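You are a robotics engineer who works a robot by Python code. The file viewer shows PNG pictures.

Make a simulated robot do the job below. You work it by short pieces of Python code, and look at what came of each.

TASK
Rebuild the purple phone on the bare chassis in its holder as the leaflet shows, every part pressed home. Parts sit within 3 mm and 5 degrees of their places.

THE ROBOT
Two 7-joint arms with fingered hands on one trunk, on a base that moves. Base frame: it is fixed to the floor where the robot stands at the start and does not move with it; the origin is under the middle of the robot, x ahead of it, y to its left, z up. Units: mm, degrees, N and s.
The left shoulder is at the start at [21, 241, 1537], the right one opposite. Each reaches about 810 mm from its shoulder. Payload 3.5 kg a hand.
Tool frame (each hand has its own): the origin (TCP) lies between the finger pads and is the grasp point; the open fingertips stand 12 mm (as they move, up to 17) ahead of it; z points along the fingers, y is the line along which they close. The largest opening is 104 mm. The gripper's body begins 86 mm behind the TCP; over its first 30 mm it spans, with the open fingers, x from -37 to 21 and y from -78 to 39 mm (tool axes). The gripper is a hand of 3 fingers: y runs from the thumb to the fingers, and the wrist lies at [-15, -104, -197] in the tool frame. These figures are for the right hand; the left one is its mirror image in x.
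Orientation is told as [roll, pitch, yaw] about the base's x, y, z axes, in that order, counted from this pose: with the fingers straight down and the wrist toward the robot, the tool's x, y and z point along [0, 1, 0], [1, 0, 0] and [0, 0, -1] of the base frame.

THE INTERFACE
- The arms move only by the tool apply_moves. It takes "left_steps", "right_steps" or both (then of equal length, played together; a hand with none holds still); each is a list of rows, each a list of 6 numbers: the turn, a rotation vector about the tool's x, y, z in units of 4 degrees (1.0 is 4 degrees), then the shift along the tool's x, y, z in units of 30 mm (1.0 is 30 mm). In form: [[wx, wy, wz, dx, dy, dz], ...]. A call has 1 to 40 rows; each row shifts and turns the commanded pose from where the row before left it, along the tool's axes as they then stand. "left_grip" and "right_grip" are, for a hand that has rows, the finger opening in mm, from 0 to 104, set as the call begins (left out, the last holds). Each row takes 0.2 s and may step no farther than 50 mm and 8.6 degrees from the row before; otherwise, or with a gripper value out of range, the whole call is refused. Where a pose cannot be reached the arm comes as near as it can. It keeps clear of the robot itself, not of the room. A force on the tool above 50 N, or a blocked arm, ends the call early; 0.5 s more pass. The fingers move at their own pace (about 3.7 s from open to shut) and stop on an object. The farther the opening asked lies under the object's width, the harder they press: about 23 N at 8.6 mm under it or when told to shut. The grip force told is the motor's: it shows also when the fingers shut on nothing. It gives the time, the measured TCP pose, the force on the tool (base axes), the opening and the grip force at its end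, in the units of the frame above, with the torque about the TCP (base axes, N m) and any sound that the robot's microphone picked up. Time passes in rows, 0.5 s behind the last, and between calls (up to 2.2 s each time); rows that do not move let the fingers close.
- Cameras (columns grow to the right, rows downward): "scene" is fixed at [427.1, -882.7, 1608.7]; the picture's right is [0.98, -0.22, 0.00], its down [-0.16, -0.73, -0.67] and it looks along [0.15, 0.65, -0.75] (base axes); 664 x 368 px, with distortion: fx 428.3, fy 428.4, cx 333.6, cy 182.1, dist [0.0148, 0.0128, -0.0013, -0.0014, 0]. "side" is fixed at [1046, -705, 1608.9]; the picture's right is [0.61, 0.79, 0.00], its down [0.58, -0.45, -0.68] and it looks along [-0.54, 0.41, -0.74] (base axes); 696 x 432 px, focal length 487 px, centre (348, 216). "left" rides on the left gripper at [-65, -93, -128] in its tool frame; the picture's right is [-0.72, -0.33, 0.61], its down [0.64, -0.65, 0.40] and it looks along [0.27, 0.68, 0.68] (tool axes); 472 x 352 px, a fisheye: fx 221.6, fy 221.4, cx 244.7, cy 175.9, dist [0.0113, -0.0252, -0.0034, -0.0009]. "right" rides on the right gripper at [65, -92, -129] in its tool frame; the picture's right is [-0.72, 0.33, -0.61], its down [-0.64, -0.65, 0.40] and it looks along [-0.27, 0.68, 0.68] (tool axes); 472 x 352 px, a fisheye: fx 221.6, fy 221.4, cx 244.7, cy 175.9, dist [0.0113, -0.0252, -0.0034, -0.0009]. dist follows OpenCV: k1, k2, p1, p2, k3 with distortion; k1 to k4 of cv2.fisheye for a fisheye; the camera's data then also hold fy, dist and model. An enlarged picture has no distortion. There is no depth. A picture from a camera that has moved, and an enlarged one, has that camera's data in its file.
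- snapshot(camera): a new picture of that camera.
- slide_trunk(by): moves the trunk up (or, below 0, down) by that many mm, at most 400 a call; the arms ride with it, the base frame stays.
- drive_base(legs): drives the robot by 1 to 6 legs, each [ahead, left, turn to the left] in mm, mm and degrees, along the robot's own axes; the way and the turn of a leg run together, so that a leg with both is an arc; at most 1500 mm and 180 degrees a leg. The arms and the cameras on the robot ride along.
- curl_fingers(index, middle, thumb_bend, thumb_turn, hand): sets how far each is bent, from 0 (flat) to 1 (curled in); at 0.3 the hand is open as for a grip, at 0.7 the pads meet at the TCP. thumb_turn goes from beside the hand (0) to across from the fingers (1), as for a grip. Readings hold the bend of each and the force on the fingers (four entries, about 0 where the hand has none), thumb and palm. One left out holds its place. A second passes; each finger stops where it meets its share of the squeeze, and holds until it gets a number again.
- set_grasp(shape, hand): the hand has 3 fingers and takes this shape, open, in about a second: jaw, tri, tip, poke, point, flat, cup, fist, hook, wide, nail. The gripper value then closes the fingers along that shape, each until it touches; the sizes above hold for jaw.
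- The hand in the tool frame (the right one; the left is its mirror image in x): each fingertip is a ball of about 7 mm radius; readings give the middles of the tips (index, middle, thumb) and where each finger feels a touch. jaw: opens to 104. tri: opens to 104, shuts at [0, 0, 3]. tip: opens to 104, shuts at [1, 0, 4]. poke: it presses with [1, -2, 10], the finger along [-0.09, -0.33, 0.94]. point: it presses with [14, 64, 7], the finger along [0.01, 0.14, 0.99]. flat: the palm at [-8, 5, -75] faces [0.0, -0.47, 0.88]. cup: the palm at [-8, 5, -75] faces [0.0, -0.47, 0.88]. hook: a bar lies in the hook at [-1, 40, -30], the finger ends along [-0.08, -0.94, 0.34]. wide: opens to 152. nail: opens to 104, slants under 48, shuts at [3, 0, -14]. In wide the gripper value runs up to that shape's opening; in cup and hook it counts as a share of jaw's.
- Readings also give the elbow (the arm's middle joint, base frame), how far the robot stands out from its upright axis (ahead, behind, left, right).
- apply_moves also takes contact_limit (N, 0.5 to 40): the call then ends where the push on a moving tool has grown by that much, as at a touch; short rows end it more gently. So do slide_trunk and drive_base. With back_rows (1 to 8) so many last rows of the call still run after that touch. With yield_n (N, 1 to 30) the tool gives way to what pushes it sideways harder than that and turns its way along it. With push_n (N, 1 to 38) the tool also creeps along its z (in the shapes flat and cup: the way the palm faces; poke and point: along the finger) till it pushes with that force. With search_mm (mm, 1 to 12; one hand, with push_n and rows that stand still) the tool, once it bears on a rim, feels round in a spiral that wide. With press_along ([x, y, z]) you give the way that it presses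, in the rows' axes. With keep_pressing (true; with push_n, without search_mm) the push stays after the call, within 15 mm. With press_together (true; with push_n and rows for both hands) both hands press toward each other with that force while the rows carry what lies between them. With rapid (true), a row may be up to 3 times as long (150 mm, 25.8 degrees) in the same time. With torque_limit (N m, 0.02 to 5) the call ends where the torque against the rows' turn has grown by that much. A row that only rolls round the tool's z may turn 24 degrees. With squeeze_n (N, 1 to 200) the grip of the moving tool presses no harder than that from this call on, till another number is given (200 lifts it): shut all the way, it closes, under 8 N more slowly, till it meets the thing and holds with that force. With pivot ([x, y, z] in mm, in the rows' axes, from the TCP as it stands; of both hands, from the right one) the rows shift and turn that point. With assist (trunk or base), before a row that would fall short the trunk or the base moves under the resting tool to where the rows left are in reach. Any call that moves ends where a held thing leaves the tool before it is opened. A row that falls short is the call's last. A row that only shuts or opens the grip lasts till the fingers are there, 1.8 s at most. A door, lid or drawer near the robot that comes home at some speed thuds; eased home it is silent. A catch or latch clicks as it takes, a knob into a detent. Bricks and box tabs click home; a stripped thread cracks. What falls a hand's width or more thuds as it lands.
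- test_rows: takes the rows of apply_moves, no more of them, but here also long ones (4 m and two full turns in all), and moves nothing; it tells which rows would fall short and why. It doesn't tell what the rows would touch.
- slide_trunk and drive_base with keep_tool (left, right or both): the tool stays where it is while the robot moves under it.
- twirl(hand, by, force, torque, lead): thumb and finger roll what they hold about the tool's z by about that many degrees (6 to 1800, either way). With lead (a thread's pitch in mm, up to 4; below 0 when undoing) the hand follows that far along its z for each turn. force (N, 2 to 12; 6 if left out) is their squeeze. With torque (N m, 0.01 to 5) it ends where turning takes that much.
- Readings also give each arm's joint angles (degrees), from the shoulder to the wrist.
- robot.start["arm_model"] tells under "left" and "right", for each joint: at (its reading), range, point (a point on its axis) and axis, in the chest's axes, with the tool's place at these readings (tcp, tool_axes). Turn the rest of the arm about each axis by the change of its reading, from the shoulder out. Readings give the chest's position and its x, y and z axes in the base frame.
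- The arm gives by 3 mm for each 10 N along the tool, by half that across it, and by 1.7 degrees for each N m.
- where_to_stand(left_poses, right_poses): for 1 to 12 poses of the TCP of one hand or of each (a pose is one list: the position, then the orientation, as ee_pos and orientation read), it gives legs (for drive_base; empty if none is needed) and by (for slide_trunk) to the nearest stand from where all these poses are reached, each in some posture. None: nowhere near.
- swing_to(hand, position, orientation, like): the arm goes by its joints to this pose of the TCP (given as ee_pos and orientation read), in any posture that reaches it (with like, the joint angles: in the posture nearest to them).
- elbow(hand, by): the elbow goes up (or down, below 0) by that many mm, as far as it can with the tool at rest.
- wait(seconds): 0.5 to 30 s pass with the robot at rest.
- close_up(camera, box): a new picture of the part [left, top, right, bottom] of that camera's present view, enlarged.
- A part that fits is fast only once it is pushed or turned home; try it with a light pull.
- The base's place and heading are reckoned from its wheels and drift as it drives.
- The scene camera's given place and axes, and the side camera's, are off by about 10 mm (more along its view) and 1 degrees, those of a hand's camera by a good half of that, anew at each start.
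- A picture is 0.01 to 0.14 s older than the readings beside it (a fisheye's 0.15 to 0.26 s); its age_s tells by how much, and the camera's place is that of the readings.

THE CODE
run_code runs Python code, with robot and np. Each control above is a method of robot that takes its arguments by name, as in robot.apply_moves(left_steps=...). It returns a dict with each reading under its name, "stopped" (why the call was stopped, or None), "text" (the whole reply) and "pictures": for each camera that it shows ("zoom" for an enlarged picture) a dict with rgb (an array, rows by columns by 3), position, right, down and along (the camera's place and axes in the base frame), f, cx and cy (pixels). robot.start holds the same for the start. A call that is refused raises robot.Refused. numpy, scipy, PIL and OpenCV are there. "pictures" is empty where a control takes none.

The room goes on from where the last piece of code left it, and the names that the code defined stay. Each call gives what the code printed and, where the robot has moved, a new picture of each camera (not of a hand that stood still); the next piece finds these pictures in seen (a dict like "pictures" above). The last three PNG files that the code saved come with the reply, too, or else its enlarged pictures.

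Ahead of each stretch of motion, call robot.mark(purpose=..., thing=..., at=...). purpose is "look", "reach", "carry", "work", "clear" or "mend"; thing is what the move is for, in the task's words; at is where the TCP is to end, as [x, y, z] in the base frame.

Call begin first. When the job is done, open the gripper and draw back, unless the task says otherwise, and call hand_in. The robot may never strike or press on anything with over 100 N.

Request:
begin()

```text
The code runs in /workdir/runs/start0.
time_s: 0.0
left_ee_pos: [282.1, -39.0, 1059.0]
left_orientation: [0.0, 0.0, 0.0]
left_force: [-0.4, 0.2, -0.2]
left_ft_torque: [0.02, -0.01, 0.02]
left_finger_gap: 103.2
left_grip_force: 0.0
left_shape: jaw
left_bend: [0.3, 0.3, 0.3, 0.97]
left_finger forces: [0.1, 0.0, 0.1, 0.0, 0.0, 0.1]
left_fingertips: [[-6.1, 57.8, 3.2], [11.0, 58.4, 4.1], [0.2, -58.7, 2.0]]
left_joint angles: [2.6, 1.6, -62.2, 100.3, -29.8, -82.3, 62.0]
left_elbow: [47.8, 223.3, 1235.3]
right_ee_pos: [295.7, -443.4, 1081.7]
right_orientation: [0.0, 0.0, 0.1]
right_force: [0.8, -0.8, -0.4]
right_ft_torque: [0.02, -0.03, -0.03]
right_finger_gap: 103.4
right_grip_force: 0.0
right_shape: jaw
right_bend: [0.3, 0.3, 0.3, 0.97]
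right_finger forces: [0.1, 0.0, 0.0, 0.0, 0.1, 0.0]
right_fingertips: [[5.5, 57.5, 3.2], [-11.0, 58.6, 3.9], [0.1, -58.7, 1.9]]
right_joint angles: [-37.2, 49.3, 12.6, 110.4, 40.6, -38.9, 12.0]
right_elbow: [-73.9, -474.1, 1366.5]
trunk travel left (down, up): [-631.0, 123.0]
robot x, y, heading: [-3.4, -0.2, -0.0]
stands out: [372.0, 240.0, 305.0, 542.0]
chest position: [1.1, -0.1, 1538.3]
chest axes: [[1.0, 0.0, -0.0032], [0.0, 1.0, 0.0], [0.0032, 0.0, 1.0]]
at 0 s; pictures: scene, right, left, side
```

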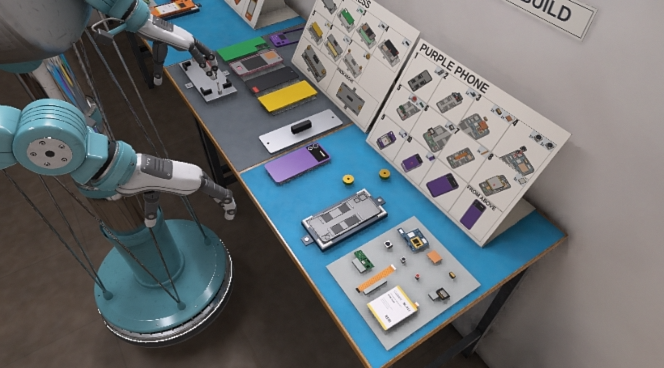

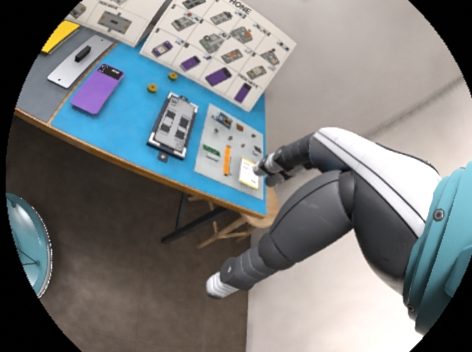

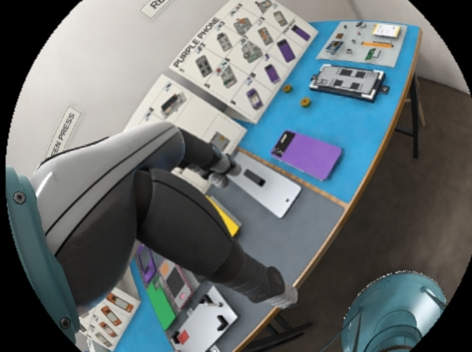

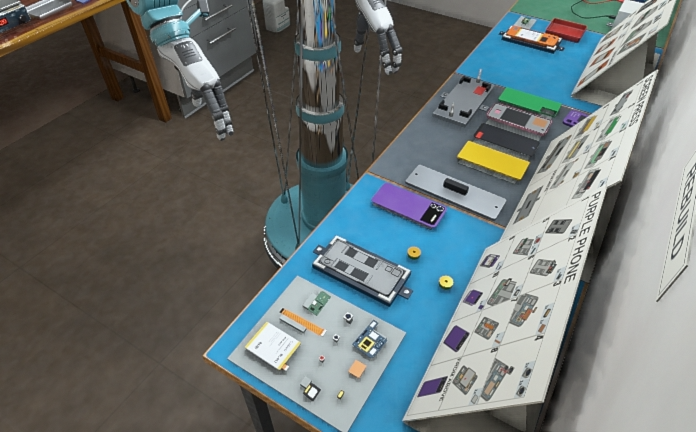

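```python
from PIL import Image
import cv2, os
def cu(cam, box, name=None):
    r = robot.close_up(camera=cam, box=box)
    p = r['pictures']['zoom']
    if name: Image.fromarray(p['rgb']).save(name)
    return p
p=cu('scene',[365,35,575,250],'a.png')
print(p['rgb'].shape, {k:v for k,v in p.items() if k!='rgb'})
p=cu('scene',[290,170,490,355],'b.png')
p=cu('side',[220,220,430,432],'c.png')
print(robot.start.keys())
print(robot.start['arm_model'])
```

```text
(370, 664, 3) {'position': array([ 427.1, -882.7, 1608.7]), 'right': array([ 0.9753, -0.221 ,  0.    ]), 'down': array([-0.1648, -0.7272, -0.6663]), 'along': array([ 0.1472,  0.6499, -0.7456]), 'f': 739.3, 'cx': 97.2, 'cy': 253.0, 'age_s': 0.094}
dict_keys(['stopped', 'text', 'time_s', 'left_ee_pos', 'left_orientation', 'left_force', 'left_ft_torque', 'left_finger_gap', 'left_grip_force', 'left_shape', 'left_bend', 'left_finger forces', 'left_fingertips', 'left_joint angles', 'left_elbow', 'right_ee_pos', 'right_orientation', 'right_force', 'right_ft_torque', 'right_finger_gap', 'right_grip_force', 'right_shape', 'right_bend', 'right_finger forces', 'right_fingertips', 'right_joint angles', 'right_elbow', 'trunk travel left (down, up)', 'robot x, y, heading', 'stands out', 'chest position', 'chest axes', 'pictures', 'arm_model'])
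{'left': {'at': [2.56, 1.61, -62.19, 100.31, -29.75, -82.31, 61.99], 'range': [[-66.0, 170.0], [-23.0, 147.0], [-147.0, 147.0], [2.0, 144.0], [-164.0, 164.0], [-115.0, 115.0], [-172.0, 172.0]], 'point': [[20.0, 173.5, 0.0], [20.0, 240.5, 0.0], [24.0, 243.1, -90.4], [46.9, 223.6, -301.3], [90.8, 141.9, -314.0], [176.3, -23.8, -280.8], [209.5, -23.8, -324.7]], 'axis': [[0.0, -1.0, 0.0], [0.999, 0.0, 0.0447], [-0.0447, -0.028, 0.9986], [-0.8831, -0.4663, -0.0526], [-0.4516, 0.8749, -0.1749], [-0.7034, -0.4697, -0.5335], [-0.6044, 0.0002, 0.7967]], 'slides': [False, False, False, False, False, False, False], 'tcp': [281.4, -38.9, -477.7], 'tool_axes': [[0.0001, 1.0, -0.0002], [1.0, -0.0001, 0.0033], [0.0033, -0.0002, -1.0]]}, 'right': {'at': [-37.22, 49.35, 12.59, 110.41, 40.64, -38.91, 11.99], 'range': [[-66.0, 170.0], [-23.0, 147.0], [-147.0, 147.0], [2.0, 144.0], [-164.0, 164.0], [-115.0, 115.0], [-172.0, 172.0]], 'point': [[20.0, -173.5, 0.0], [20.0, -240.5, 0.0], [-15.7, -309.2, -46.9], [-73.6, -473.4, -169.6], [10.0, -483.6, -210.4], [191.7, -458.7, -257.5], [224.9, -458.7, -301.3]], 'axis': [[0.0, -1.0, 0.0], [-0.7963, 0.0, 0.6049], [-0.3941, -0.7587, -0.5188], [0.2743, -0.6358, 0.7215], [0.9596, 0.1315, -0.2489], [0.1668, -0.9778, 0.1266], [0.6042, -0.0001, -0.7968]], 'slides': [False, False, False, False, False, False, False], 'tcp': [296.7, -443.6, -454.4], 'tool_axes': [[-0.0013, 1.0, -0.0011], [1.0, 0.0013, 0.003], [0.003, -0.0011, -1.0]]}}
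at 0 s; pictures: a.png, b.png, c.png
```

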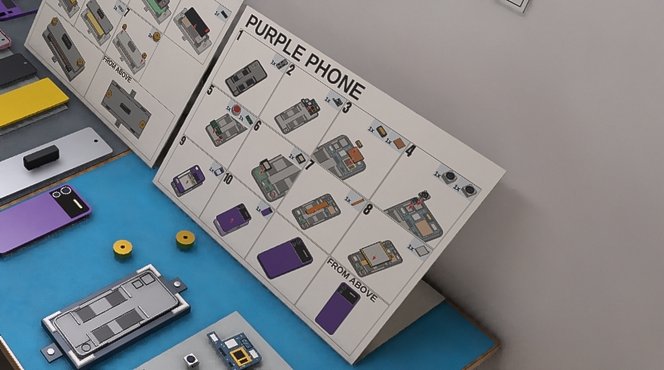

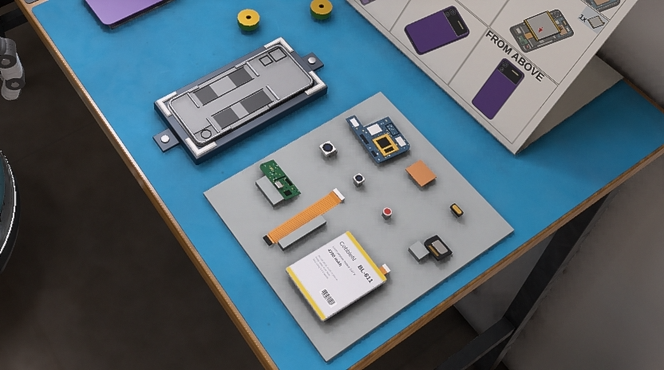

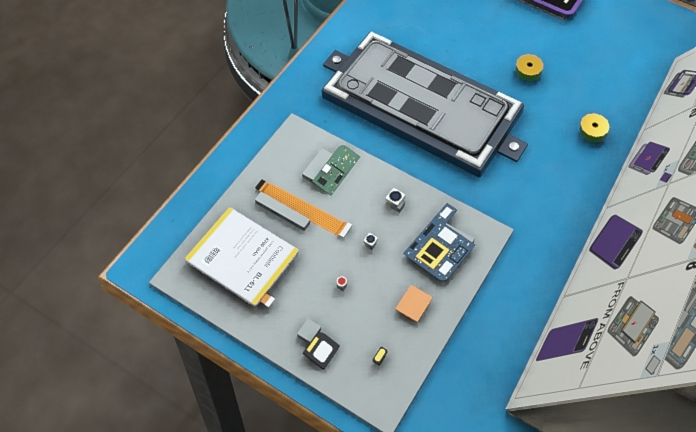

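```python
S0=robot.start['pictures']
for k,p in S0.items(): print(k,{a:b for a,b in p.items() if a!='rgb'})
def ray(p,u,v):
    u=np.asarray(u,float); v=np.asarray(v,float)
    f=p['f']; fy=p.get('fy',f)
    pts=np.stack([u,v],-1).reshape(-1,1,2)
    K=np.array([[f,0,p['cx']],[0,fy,p['cy']],[0,0,1.]])
    if p.get('dist') is not None and len(p.get('dist'))>0:
        D=np.array(p['dist'],float)
        if 'fish' in str(p.get('model')):
            n=cv2.fisheye.undistortPoints(pts,K,D[:4]).reshape(-1,2)
        else:
            n=cv2.undistortPoints(pts,K,D).reshape(-1,2)
    else:
        n=np.stack([(pts[:,0,0]-p['cx'])/f,(pts[:,0,1]-p['cy'])/fy],-1)
    d=n[:,:1]*np.array(p['right'])+n[:,1:]*np.array(p['down'])+np.array(p['along'])
    d/=np.linalg.norm(d,axis=1,keepdims=True)
    return d.reshape(u.shape+(3,))
def proj(p,X):
    X=np.asarray(X,float); sh=X.shape[:-1]
    d=X.reshape(-1,3)-np.array(p['position'])
    c=np.stack([d@np.array(p['right']),d@np.array(p['down']),d@np.array(p['along'])],-1)
    f=p['f']; fy=p.get('fy',f)
    if p.get('dist') is not None and len(p.get('dist'))>0:
        D=np.array(p['dist'],float)
        if 'fish' in str(p.get('model')):
            r=np.hypot(c[:,0],c[:,1])+1e-12; th=np.arctan2(r,c[:,2])
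            td=th*(1+D[0]*th**2+D[1]*th**4+D[2]*th**6+D[3]*th**8)
            x=c[:,0]/r*td; y=c[:,1]/r*td
        else:
            x0=c[:,0]/c[:,2]; y0=c[:,1]/c[:,2]; r2=x0*x0+y0*y0
            k=1+D[0]*r2+D[1]*r2*r2+(D[4] if len(D)>4 else 0)*r2**3
            x=x0*k+2*D[2]*x0*y0+D[3]*(r2+2*x0*x0); y=y0*k+D[2]*(r2+2*y0*y0)+2*D[3]*x0*y0
    else:
        x=c[:,0]/c[:,2]; y=c[:,1]/c[:,2]
    return np.stack([f*x+p['cx'],fy*y+p['cy']],-1).reshape(sh+(2,))
def onz(p,u,v,z):
    d=ray(p,u,v); o=np.array(p['position'])
    t=(z-o[2])/d[...,2]
    return o+d*np.asarray(t)[...,None]
def tri(obs):
    A=np.zeros((3,3)); b=np.zeros(3)
    L=[]
    for p,u,v in obs:
        d=ray(p,u,v); o=np.array(p['position']); M=np.eye(3)-np.outer(d,d); A+=M; b+=M@o; L.append((M,o))
    X=np.linalg.solve(A,b)
    return X,[float(np.linalg.norm(M@(X-o))) for M,o in L]
Z={}
Z['l1']=cu('scene',[392,45,502,106],'a.png')
Z['l2']=cu('scene',[450,95,560,156],'b.png')
Z['l3']=cu('scene',[375,95,485,156],'c.png')
```

```text
scene {'position': array([ 427.1, -882.7, 1608.7]), 'right': array([ 0.9753, -0.221 ,  0.    ]), 'down': array([-0.1648, -0.7272, -0.6663]), 'along': array([ 0.1472,  0.6499, -0.7456]), 'f': 428.3, 'cx': 333.6, 'cy': 182.1, 'fy': 428.4, 'dist': array([ 0.0148,  0.0128, -0.0013, -0.0014,  0.    ]), 'model': 'radial', 'age_s': 0.094}
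right {'position': array([ 202.9, -378.8, 1210.6]), 'right': array([ 0.3273, -0.7187,  0.6135]), 'down': array([-0.6524, -0.6416, -0.4034]), 'along': array([ 0.6836, -0.2682, -0.6788]), 'f': 221.6, 'cx': 244.7, 'cy': 175.9, 'fy': 221.4, 'dist': array([ 0.0113, -0.0252, -0.0034, -0.0009]), 'model': 'fisheye', 'age_s': 0.219}
left {'position': array([ 188.8, -101.6, 1186.4]), 'right': array([-0.325 , -0.7194, -0.6139]), 'down': array([-0.6532,  0.6402, -0.4043]), 'along': array([ 0.6839,  0.2696, -0.678 ]), 'f': 221.6, 'cx': 244.7, 'cy': 175.9, 'fy': 221.4, 'dist': array([ 0.0113, -0.0252, -0.0034, -0.0009]), 'model': 'fisheye', 'age_s': 0.17}
side {'position': array([1046. , -705. , 1608.9]), 'right': array([0.6088, 0.7934, 0.    ]), 'down': array([ 0.5848, -0.4487, -0.6758]), 'along': array([-0.5362,  0.4114, -0.7371]), 'f': 487.0, 'cx': 348.0, 'cy': 216.0, 'age_s': 0.112}
at 0 s; pictures: a.png, b.png, c.png
```

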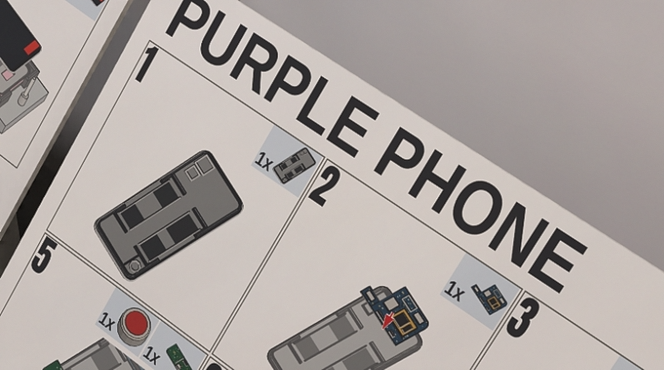

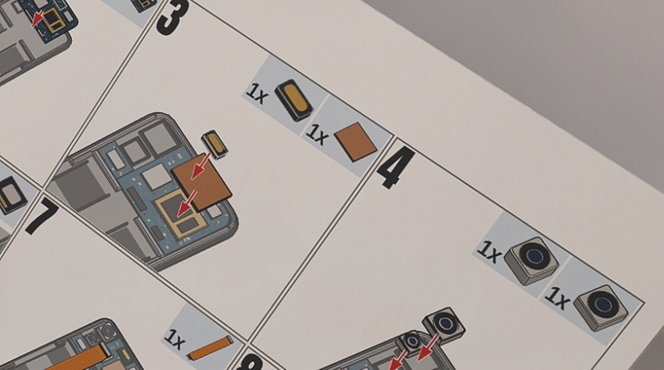

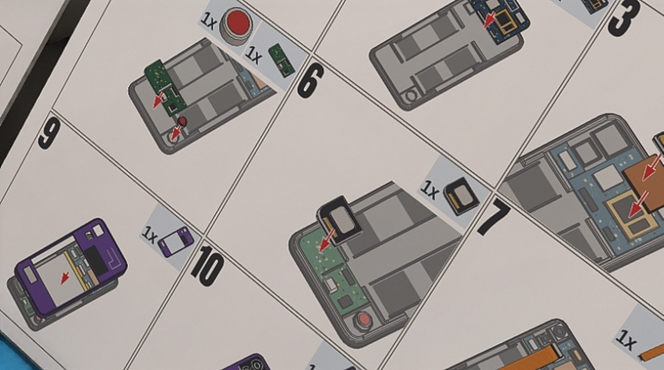

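```python
sc,sd=S0['scene'],S0['side']
for n,a,b in [('TL',(421,39),(625,158)),('TR',(571,133),(541,403)),('BR',(481,246),(405,420)),('BL',(366,140),(487,248)),('tablecorner',(375,372),(205,356)),('mat1',(326,266),(296,276)),('mat2',(414,216),(405,332)),('mat3',(480,284),(345,431)),('mat4',(388,349),(228,359)),('nut1',(348,179),(414,252)),('nut2',(385,173),(446,281))]:
    print(n,tri([(sc,*a),(sd,*b)]))
def ortho(cam,O,U,V,W,H,res,base=None,zoom=6.0):
    # O corner, U,V unit vectors, W,H in mm, res px/mm
    base=base or robot.snapshot(camera=cam)['pictures'][cam]
    h,w=base['rgb'].shape[:2]
    uu,vv=np.meshgrid((np.arange(int(W*res))+.5)/res,(np.arange(int(H*res))+.5)/res)
    X=np.array(O,float)+uu[...,None]*np.array(U,float)+vv[...,None]*np.array(V,float)
    px=proj(base,X)
    x0,y0=px.reshape(-1,2).min(0); x1,y1=px.reshape(-1,2).max(0)
    x0=max(x0,0);y0=max(y0,0);x1=min(x1,w);y1=min(y1,h)
    bw,bh=w/zoom,h/zoom
    nx=int(np.ceil((x1-x0)/(bw*.85))); ny=int(np.ceil((y1-y0)/(bh*.85)))
    acc=np.zeros(X.shape,np.float32); ws=np.zeros(X.shape[:2],np.float32)
    for i in range(nx):
        for j in range(ny):
            cx=x0+(i+.5)*(x1-x0)/nx; cy=y0+(j+.5)*(y1-y0)/ny
            cx=np.clip(cx,bw/2,w-bw/2); cy=np.clip(cy,bh/2,h-bh/2)
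            box=[cx-bw/2,cy-bh/2,cx+bw/2,cy+bh/2]
            if not ((px[...,0]>box[0])&(px[...,0]<box[2])&(px[...,1]>box[1])&(px[...,1]<box[3])).any(): continue
            z=cu(cam,[int(round(b)) for b in box])
            q=proj(z,X).astype(np.float32)
            hh,ww=z['rgb'].shape[:2]
            im=cv2.remap(z['rgb'],q[...,0]-.5,q[...,1]-.5,cv2.INTER_CUBIC).astype(np.float32)
            wt=np.clip(np.minimum(np.minimum(q[...,0]-3,ww-3-q[...,0]),np.minimum(q[...,1]-3,hh-3-q[...,1])),0,30)
            acc+=im*wt[...,None]; ws+=wt
    return np.clip(acc/np.maximum(ws,1e-6)[...,None],0,255).astype(np.uint8)
TL=tri([(sc,421,39),(sd,625,158)])[0];TR=tri([(sc,571,133),(sd,541,403)])[0];BL=tri([(sc,366,140),(sd,487,248)])[0]
U=(TR-TL);W=np.linalg.norm(U);U/=W;V=BL-TL;V-=U*(V@U);H=np.linalg.norm(V);V/=H
print(W,H,U,V)
leaf=ortho('scene',TL-15*U-10*V,U,V,W+30,H+25,5)
Image.fromarray(leaf).save('leaf.png');print(leaf.shape)
```

```text
TL (array([ 842.82092274,    9.0562229 , 1076.69534316]), [16.692537028242835, 16.692537028242906])
TR (array([1004.75543206, -390.25439907, 1057.58269783]), [7.734618073931071, 7.734618073931069])
BR (array([ 867.945912  , -444.86959879,  797.1296602 ]), [8.42901609624808, 8.429016096248029])
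BL (array([707.2793114 , -66.11372445, 805.58698031]), [11.04625868483835, 11.046258684838536])
tablecorner (array([ 562.0840294 , -652.11719886,  792.15937665]), [10.143203705377216, 10.14320370537719])
mat1 (array([ 519.64163161, -426.49868498,  803.84127745]), [12.231139462596378, 12.231139462596287])
mat2 (array([ 748.79881139, -337.30699562,  801.43371527]), [9.930275985029006, 9.930275985028949])
mat3 (array([ 822.78736775, -533.46031898,  800.96773225]), [9.172815383350663, 9.172815383350656])
mat4 (array([ 596.40818325, -621.59635806,  800.39311607]), [11.327495370211698, 11.327495370211658])
nut1 (array([ 623.43342847, -199.73939888,  810.98386227]), [11.343225993057684, 11.34322599305767])
nut2 (array([ 718.42765779, -202.11591142,  814.11430928]), [10.430750830328936, 10.430750830329051])
431.320126281902 310.77042198580585 [ 0.37543926 -0.92578713 -0.04431197] [-0.47325613 -0.1503762  -0.86799518]
(1678, 2306, 3)
at 0 s; pictures: none, as the robot has not moved
```

View /workdir/runs/start0/leaf.png

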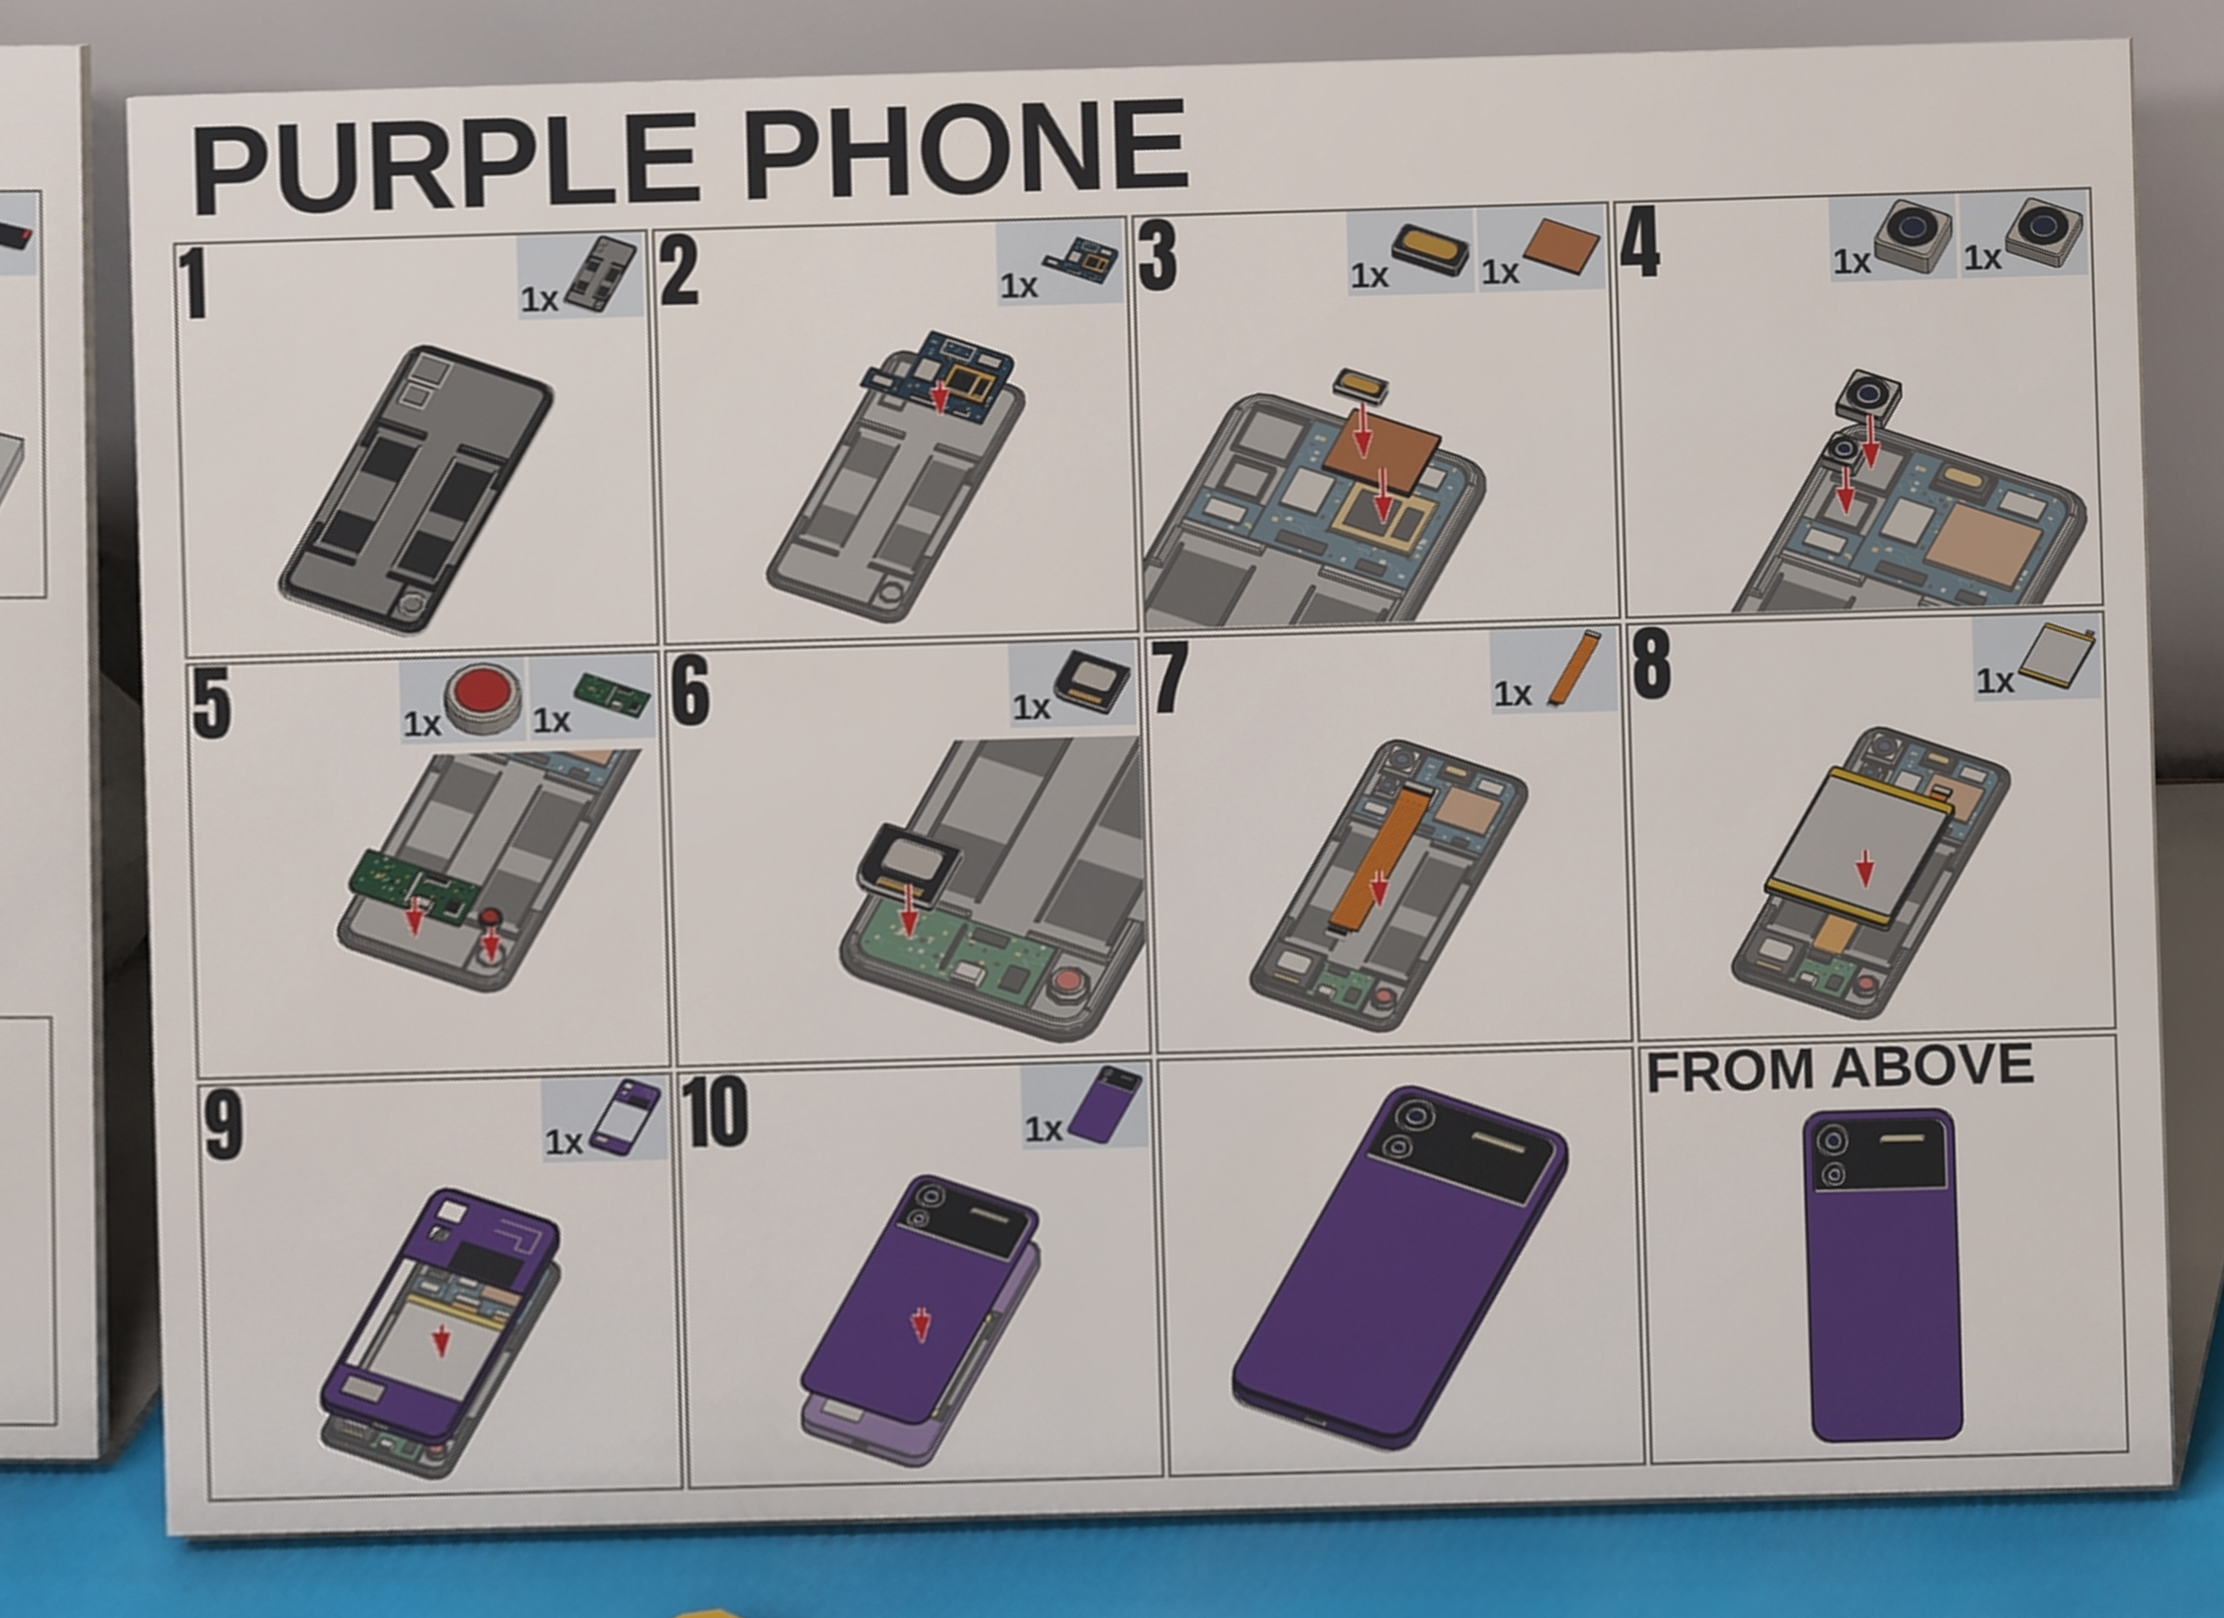

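```python
ang=np.radians(21.3)
ea=np.array([np.cos(ang),np.sin(ang),0]); eb=np.array([-np.sin(ang),np.cos(ang),0])
cu('scene',[210,15,330,85],'a.png')
cu('side',[490,80,606,152],'b.png')
cu('scene',[245,125,355,190],'c.png')
```

```text
at 0 s; pictures: a.png, b.png, c.png
```

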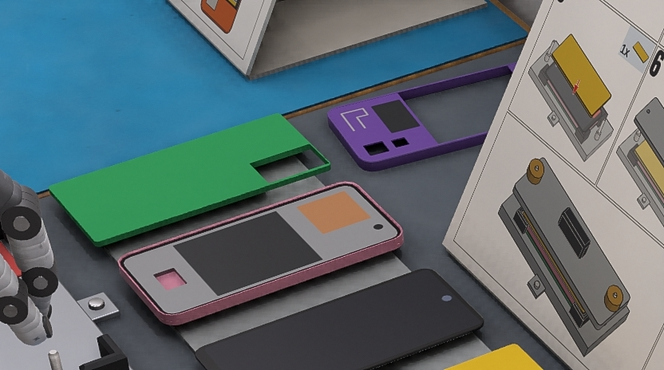

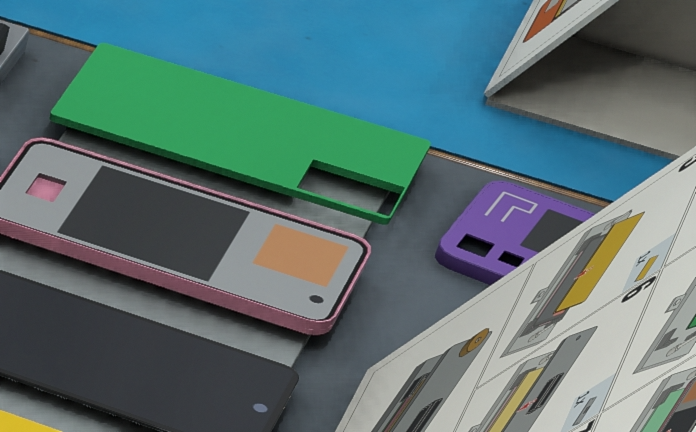

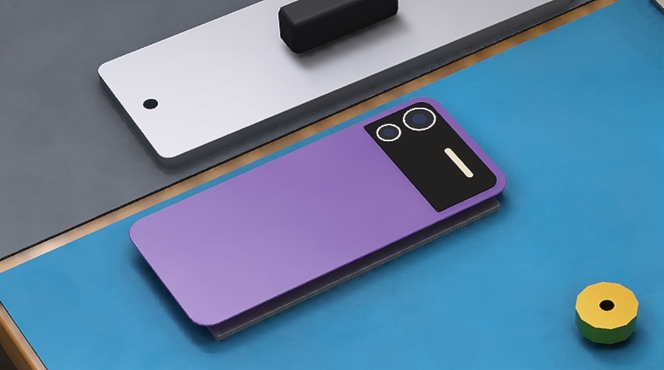

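```python
def top(cam,c,W,H,res,z,a=21.3,base=None):
    # picture up = table-ahead direction, right = table-right
    a=np.radians(a); ea=np.array([np.cos(a),np.sin(a),0]); eb=np.array([-np.sin(a),np.cos(a),0])
    O=np.array([c[0],c[1],z])+ea*H/2+eb*W/2
    return ortho(cam,O,-eb,-ea,W,H,res,base=base)
im1=top('scene',(630,-410),420,300,4,802)
im2=top('side',(630,-410),420,300,4,802)
Image.fromarray(im1).save('t1.png');Image.fromarray(im2).save('t2.png')
im3=top('scene',(520,50),800,560,2,802)
Image.fromarray(im3).save('t3.png')
```

```text
at 0 s; pictures: t1.png, t2.png, t3.png
```

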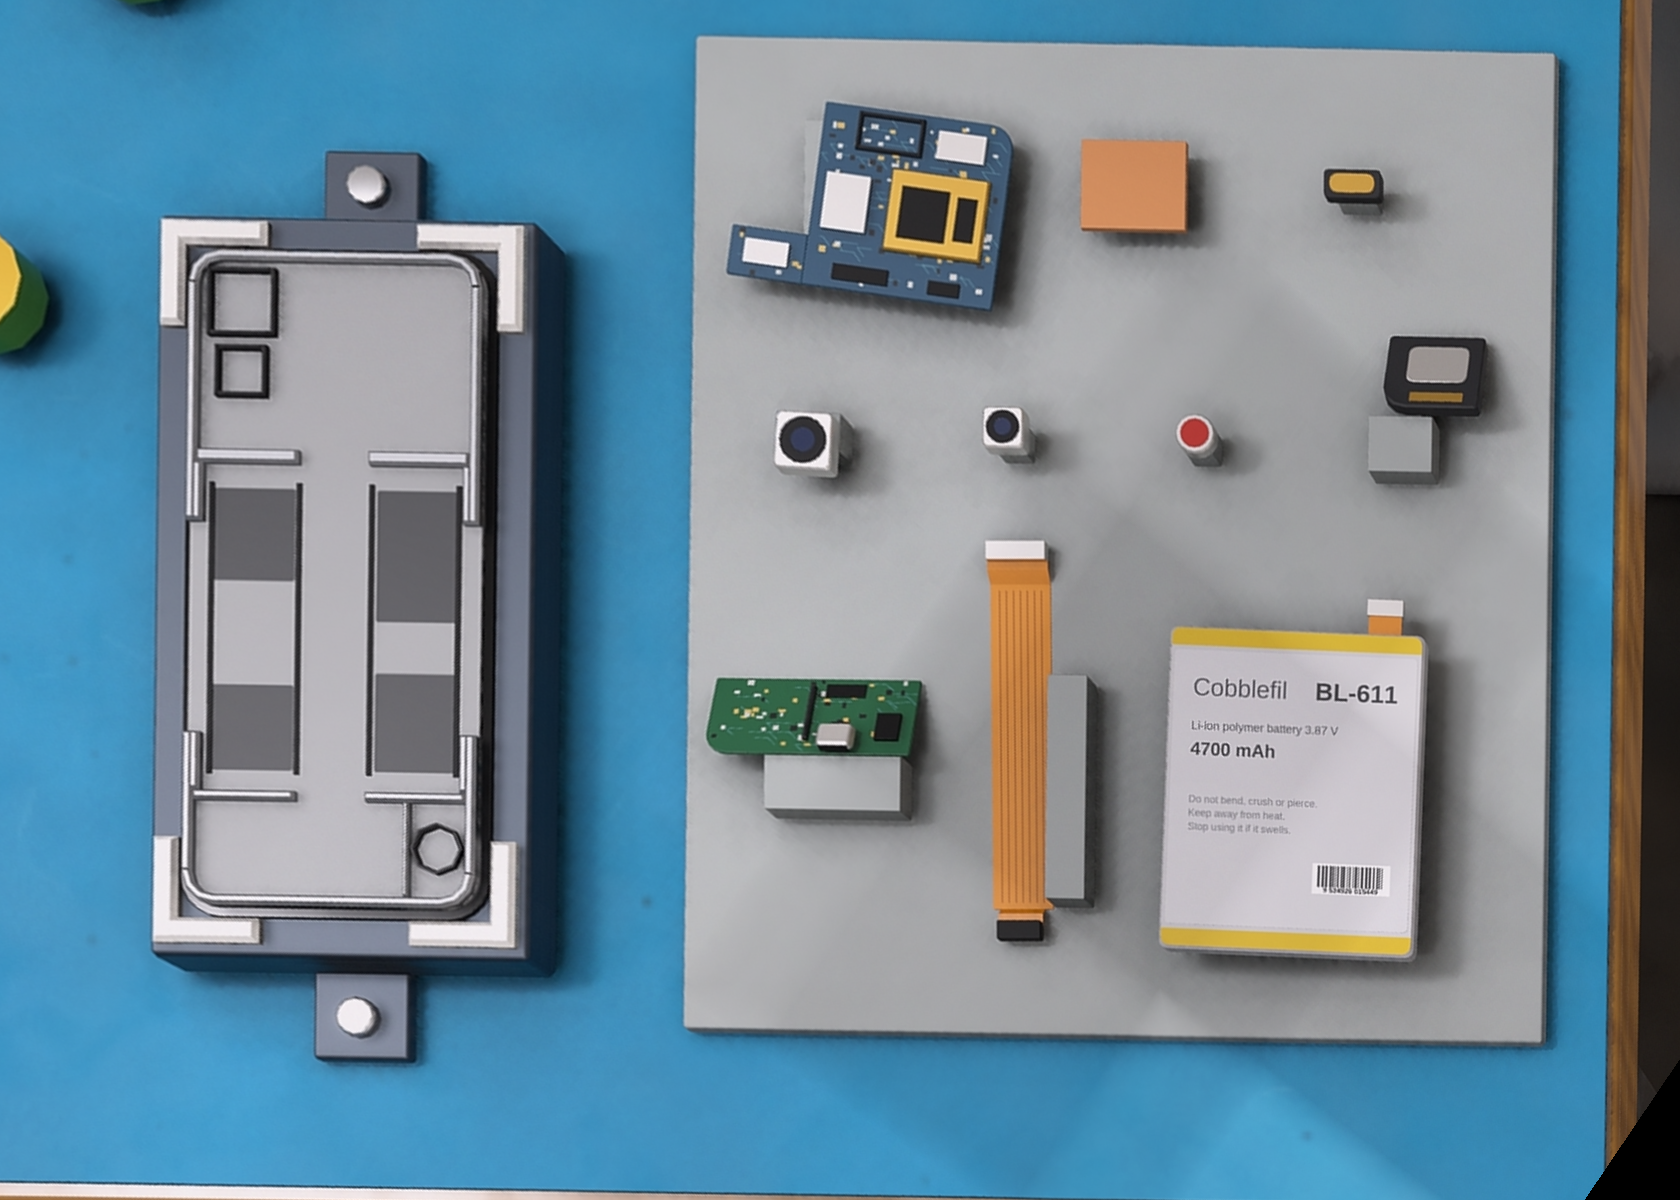

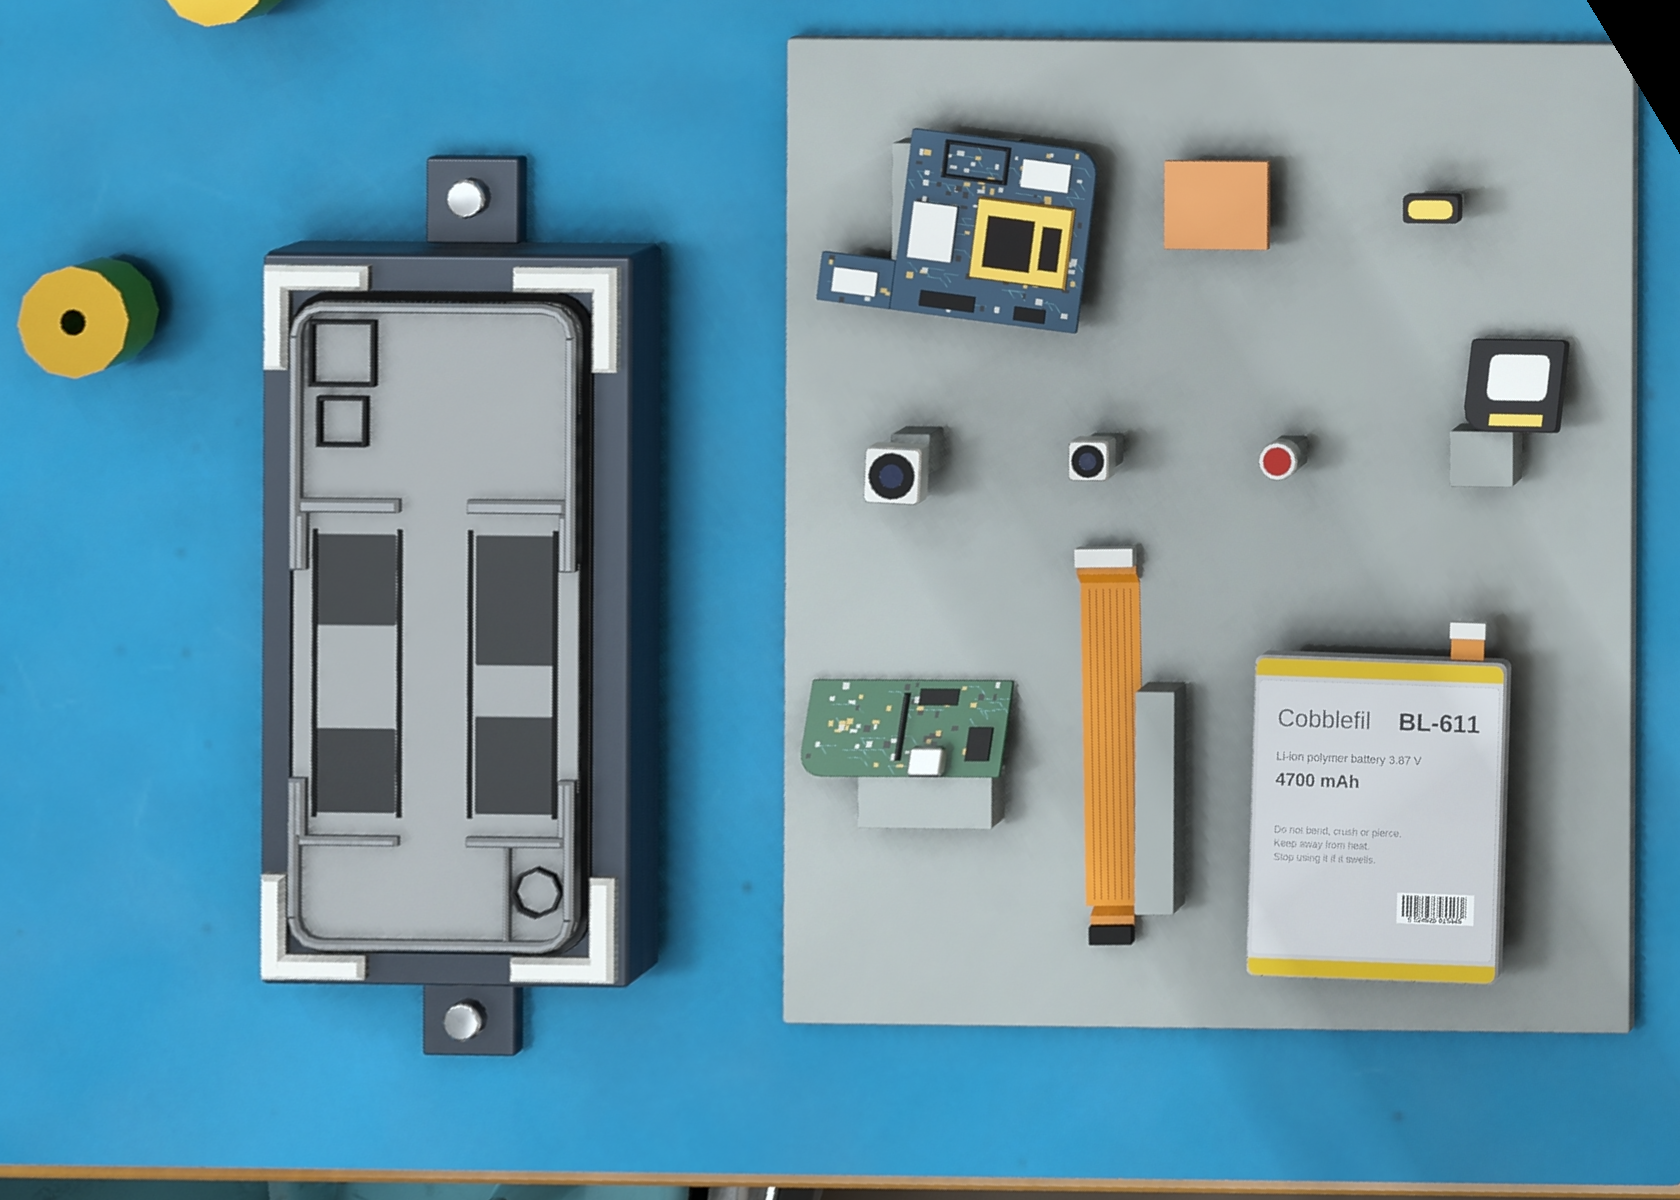

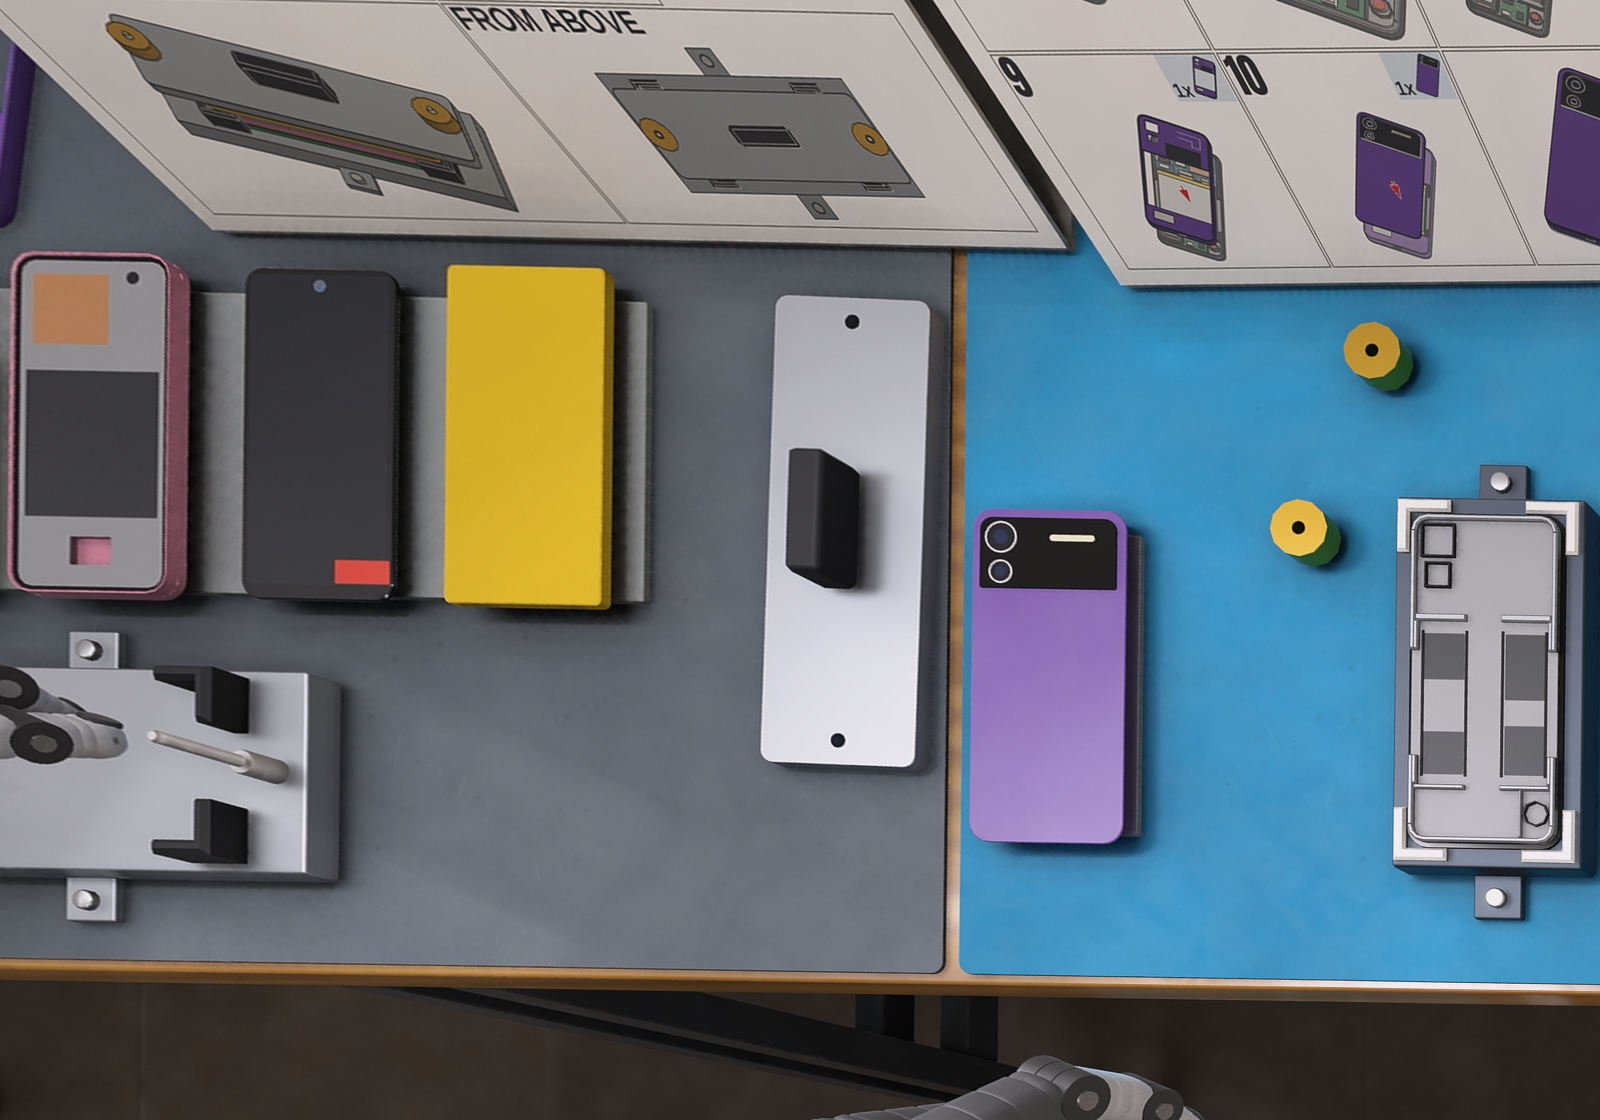

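```python
cu('scene',[135,160,255,232],'a.png')
cu('side',[150,70,266,145],'b.png')
cu('right',[180,120,400,310],'c.png')
import time
```

```text
at 0 s; pictures: a.png, b.png, c.png
```

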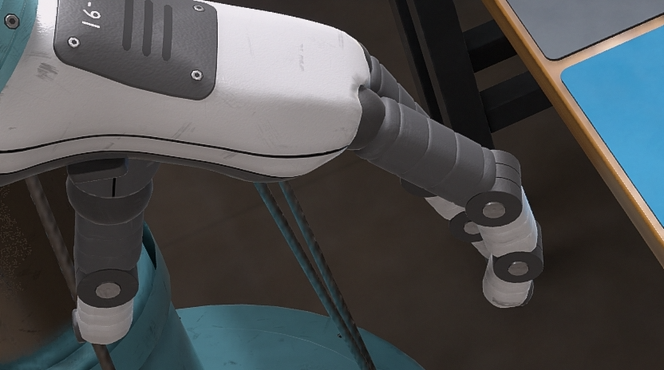

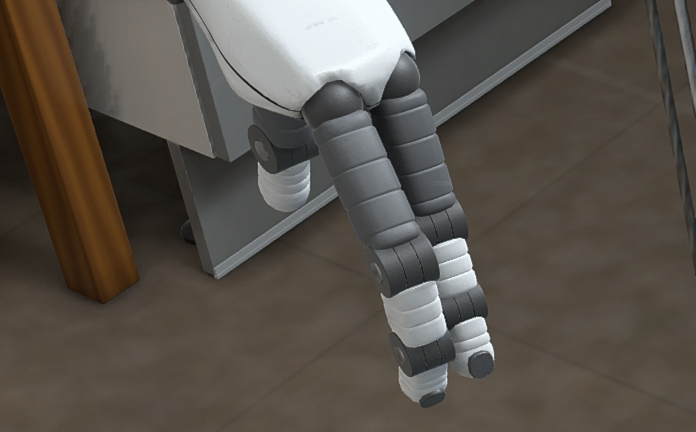

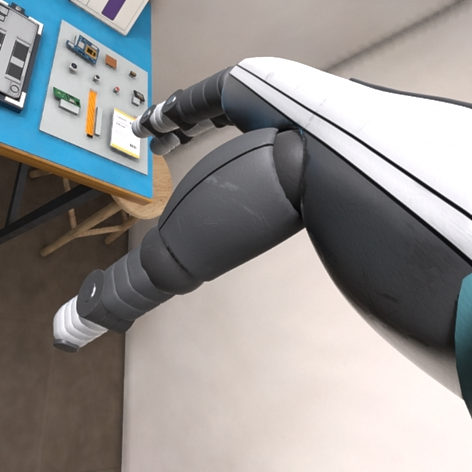

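```python
from scipy.spatial.transform import Rotation as Rot
from scipy.optimize import least_squares
import pickle
np.set_printoptions(precision=2,suppress=True,linewidth=160)
def Rof(p):
    R=np.stack([p['right'],p['down'],p['along']],1).astype(float)
    u,s,vt=np.linalg.svd(R); return u@vt
CORR={k:np.zeros(6) for k in ['scene','side','left','right']}  # rotvec(rad) , trans (camera frame)
class View:
    def __init__(s,cam,pts=None,zoom=6.0,box=None):
        r=robot.snapshot(camera=cam); s.r={k:v for k,v in r.items() if k!='pictures'}
        s.cam=cam; s.base=r['pictures'][cam]; s.R0=Rof(s.base); s.o0=np.array(s.base['position'],float); s.tiles=[]
        s.fix=None
        if pts is not None or box is not None: s.add(pts,zoom,box)
    def pose(s,c=None):
        if s.fix is not None and c is None: return s.fix
        c=CORR[s.cam] if c is None else c
        return s.R0@Rot.from_rotvec(c[:3]).as_matrix(), s.o0+s.R0@c[3:]
    def nominal(s,X):
        R,o=s.pose(); return ((np.asarray(X,float)-o)@R)@s.R0.T+s.o0
    def add(s,pts=None,zoom=6.0,box=None):
        h,w=s.base['rgb'].shape[:2]
        if box is None:
            px=proj(s.base,s.nominal(pts)).reshape(-1,2)
            x0,y0=px.min(0)-2; x1,y1=px.max(0)+2
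        else: x0,y0,x1,y1=box
        x0=max(x0,0);y0=max(y0,0);x1=min(x1,w);y1=min(y1,h)
        if x1<=x0 or y1<=y0: return
        bw,bh=w/zoom,h/zoom
        if s.cam in('left','right'): bw=bh=w/zoom
        k=.88 if s.cam in('scene','side') else .75
        nx=int(np.ceil((x1-x0)/(bw*k))); ny=int(np.ceil((y1-y0)/(bh*k)))
        for i in range(nx):
            for j in range(ny):
                cx=np.clip(x0+(i+.5)*(x1-x0)/nx,bw/2,w-bw/2); cy=np.clip(y0+(j+.5)*(y1-y0)/ny,bh/2,h-bh/2)
                try: z=cu(s.cam,[int(round(b)) for b in [cx-bw/2,cy-bh/2,cx+bw/2,cy+bh/2]])
                except robot.Refused as e: print('refused',e); continue
                z['Rrel']=s.R0.T@Rof(z); s.tiles.append(z)
    def sample(s,X,fallback=True):
        R,o=s.pose(); C=(X-o)@R
        acc=np.zeros(X.shape,np.float32); ws=np.zeros(X.shape[:2],np.float32)
        for z in s.tiles:
            c=C@z['Rrel']; zz=np.maximum(c[...,2],1e-6)
            qx=(z['f']*c[...,0]/zz+z['cx']).astype(np.float32); qy=(z['f']*c[...,1]/zz+z['cy']).astype(np.float32)
            hh,ww=z['rgb'].shape[:2]
            wt=np.clip(np.minimum(np.minimum(qx-2,ww-2-qx),np.minimum(qy-2,hh-2-qy)),0,30)*(z['f']/1000)**4
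            if not wt.any(): continue
            im=cv2.remap(z['rgb'],np.clip(qx-.5,-10,2000),np.clip(qy-.5,-10,2000),cv2.INTER_CUBIC).astype(np.float32)
            acc+=im*wt[...,None]; ws+=wt
        out=acc/np.maximum(ws,1e-9)[...,None]
        if fallback and (ws==0).any():
            q=proj(s.base,C@s.R0.T+s.o0).astype(np.float32)
            im=cv2.remap(s.base['rgb'],q[...,0]-.5,q[...,1]-.5,cv2.INTER_CUBIC)
            out[ws==0]=im[ws==0]
        return np.clip(out,0,255).astype(np.uint8)
    def dirc(s,X):
        R,o=s.pose(); c=(np.asarray(X,float)-o)@R; return c/np.linalg.norm(c,axis=-1,keepdims=True)
t0=time.time()
V0={}
V0['scene']=View('scene',box=[100,0,580,368])
V0['side']=View('side',box=[150,0,640,432])
print(time.time()-t0)
V0['right']=View('right',box=[20,0,320,310])
V0['left']=View('left',box=[80,0,440,350])
print(time.time()-t0,{k:len(v.tiles) for k,v in V0.items()})
for k,v in V0.items(): print(k,v.tiles[3]['rgb'].shape,v.tiles[3]['f'],v.tiles[3]['cx'],v.tiles[3]['cy'],v.tiles[3]['Rrel'])
print(V0['right'].r.keys())
```

```text
40.42918300628662
91.57179570198059 {'scene': 35, 'side': 35, 'right': 36, 'left': 42}
scene (370, 664, 3) 2564.5 1436.3 173.5 [[1. 0. 0.]
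 [0. 1. 0.]
 [0. 0. 1.]]
side (432, 696, 3) 2922.1 1242.0 216.0 [[ 1.  0. -0.]
 [ 0.  1. -0.]
 [-0. -0.  1.]]
right (472, 472, 3) 110.0 235.8 235.8 [[ 1. -0.  0.]
 [-0.  1. -0.]
 [ 0. -0.  1.]]
left (472, 472, 3) 756.3 836.8 100.5 [[1. 0. 0.]
 [0. 1. 0.]
 [0. 0. 1.]]
dict_keys(['stopped', 'text', 'taken'])
at 0 s; pictures: 224_zoom.png, 225_zoom.png, 226_zoom.png
```

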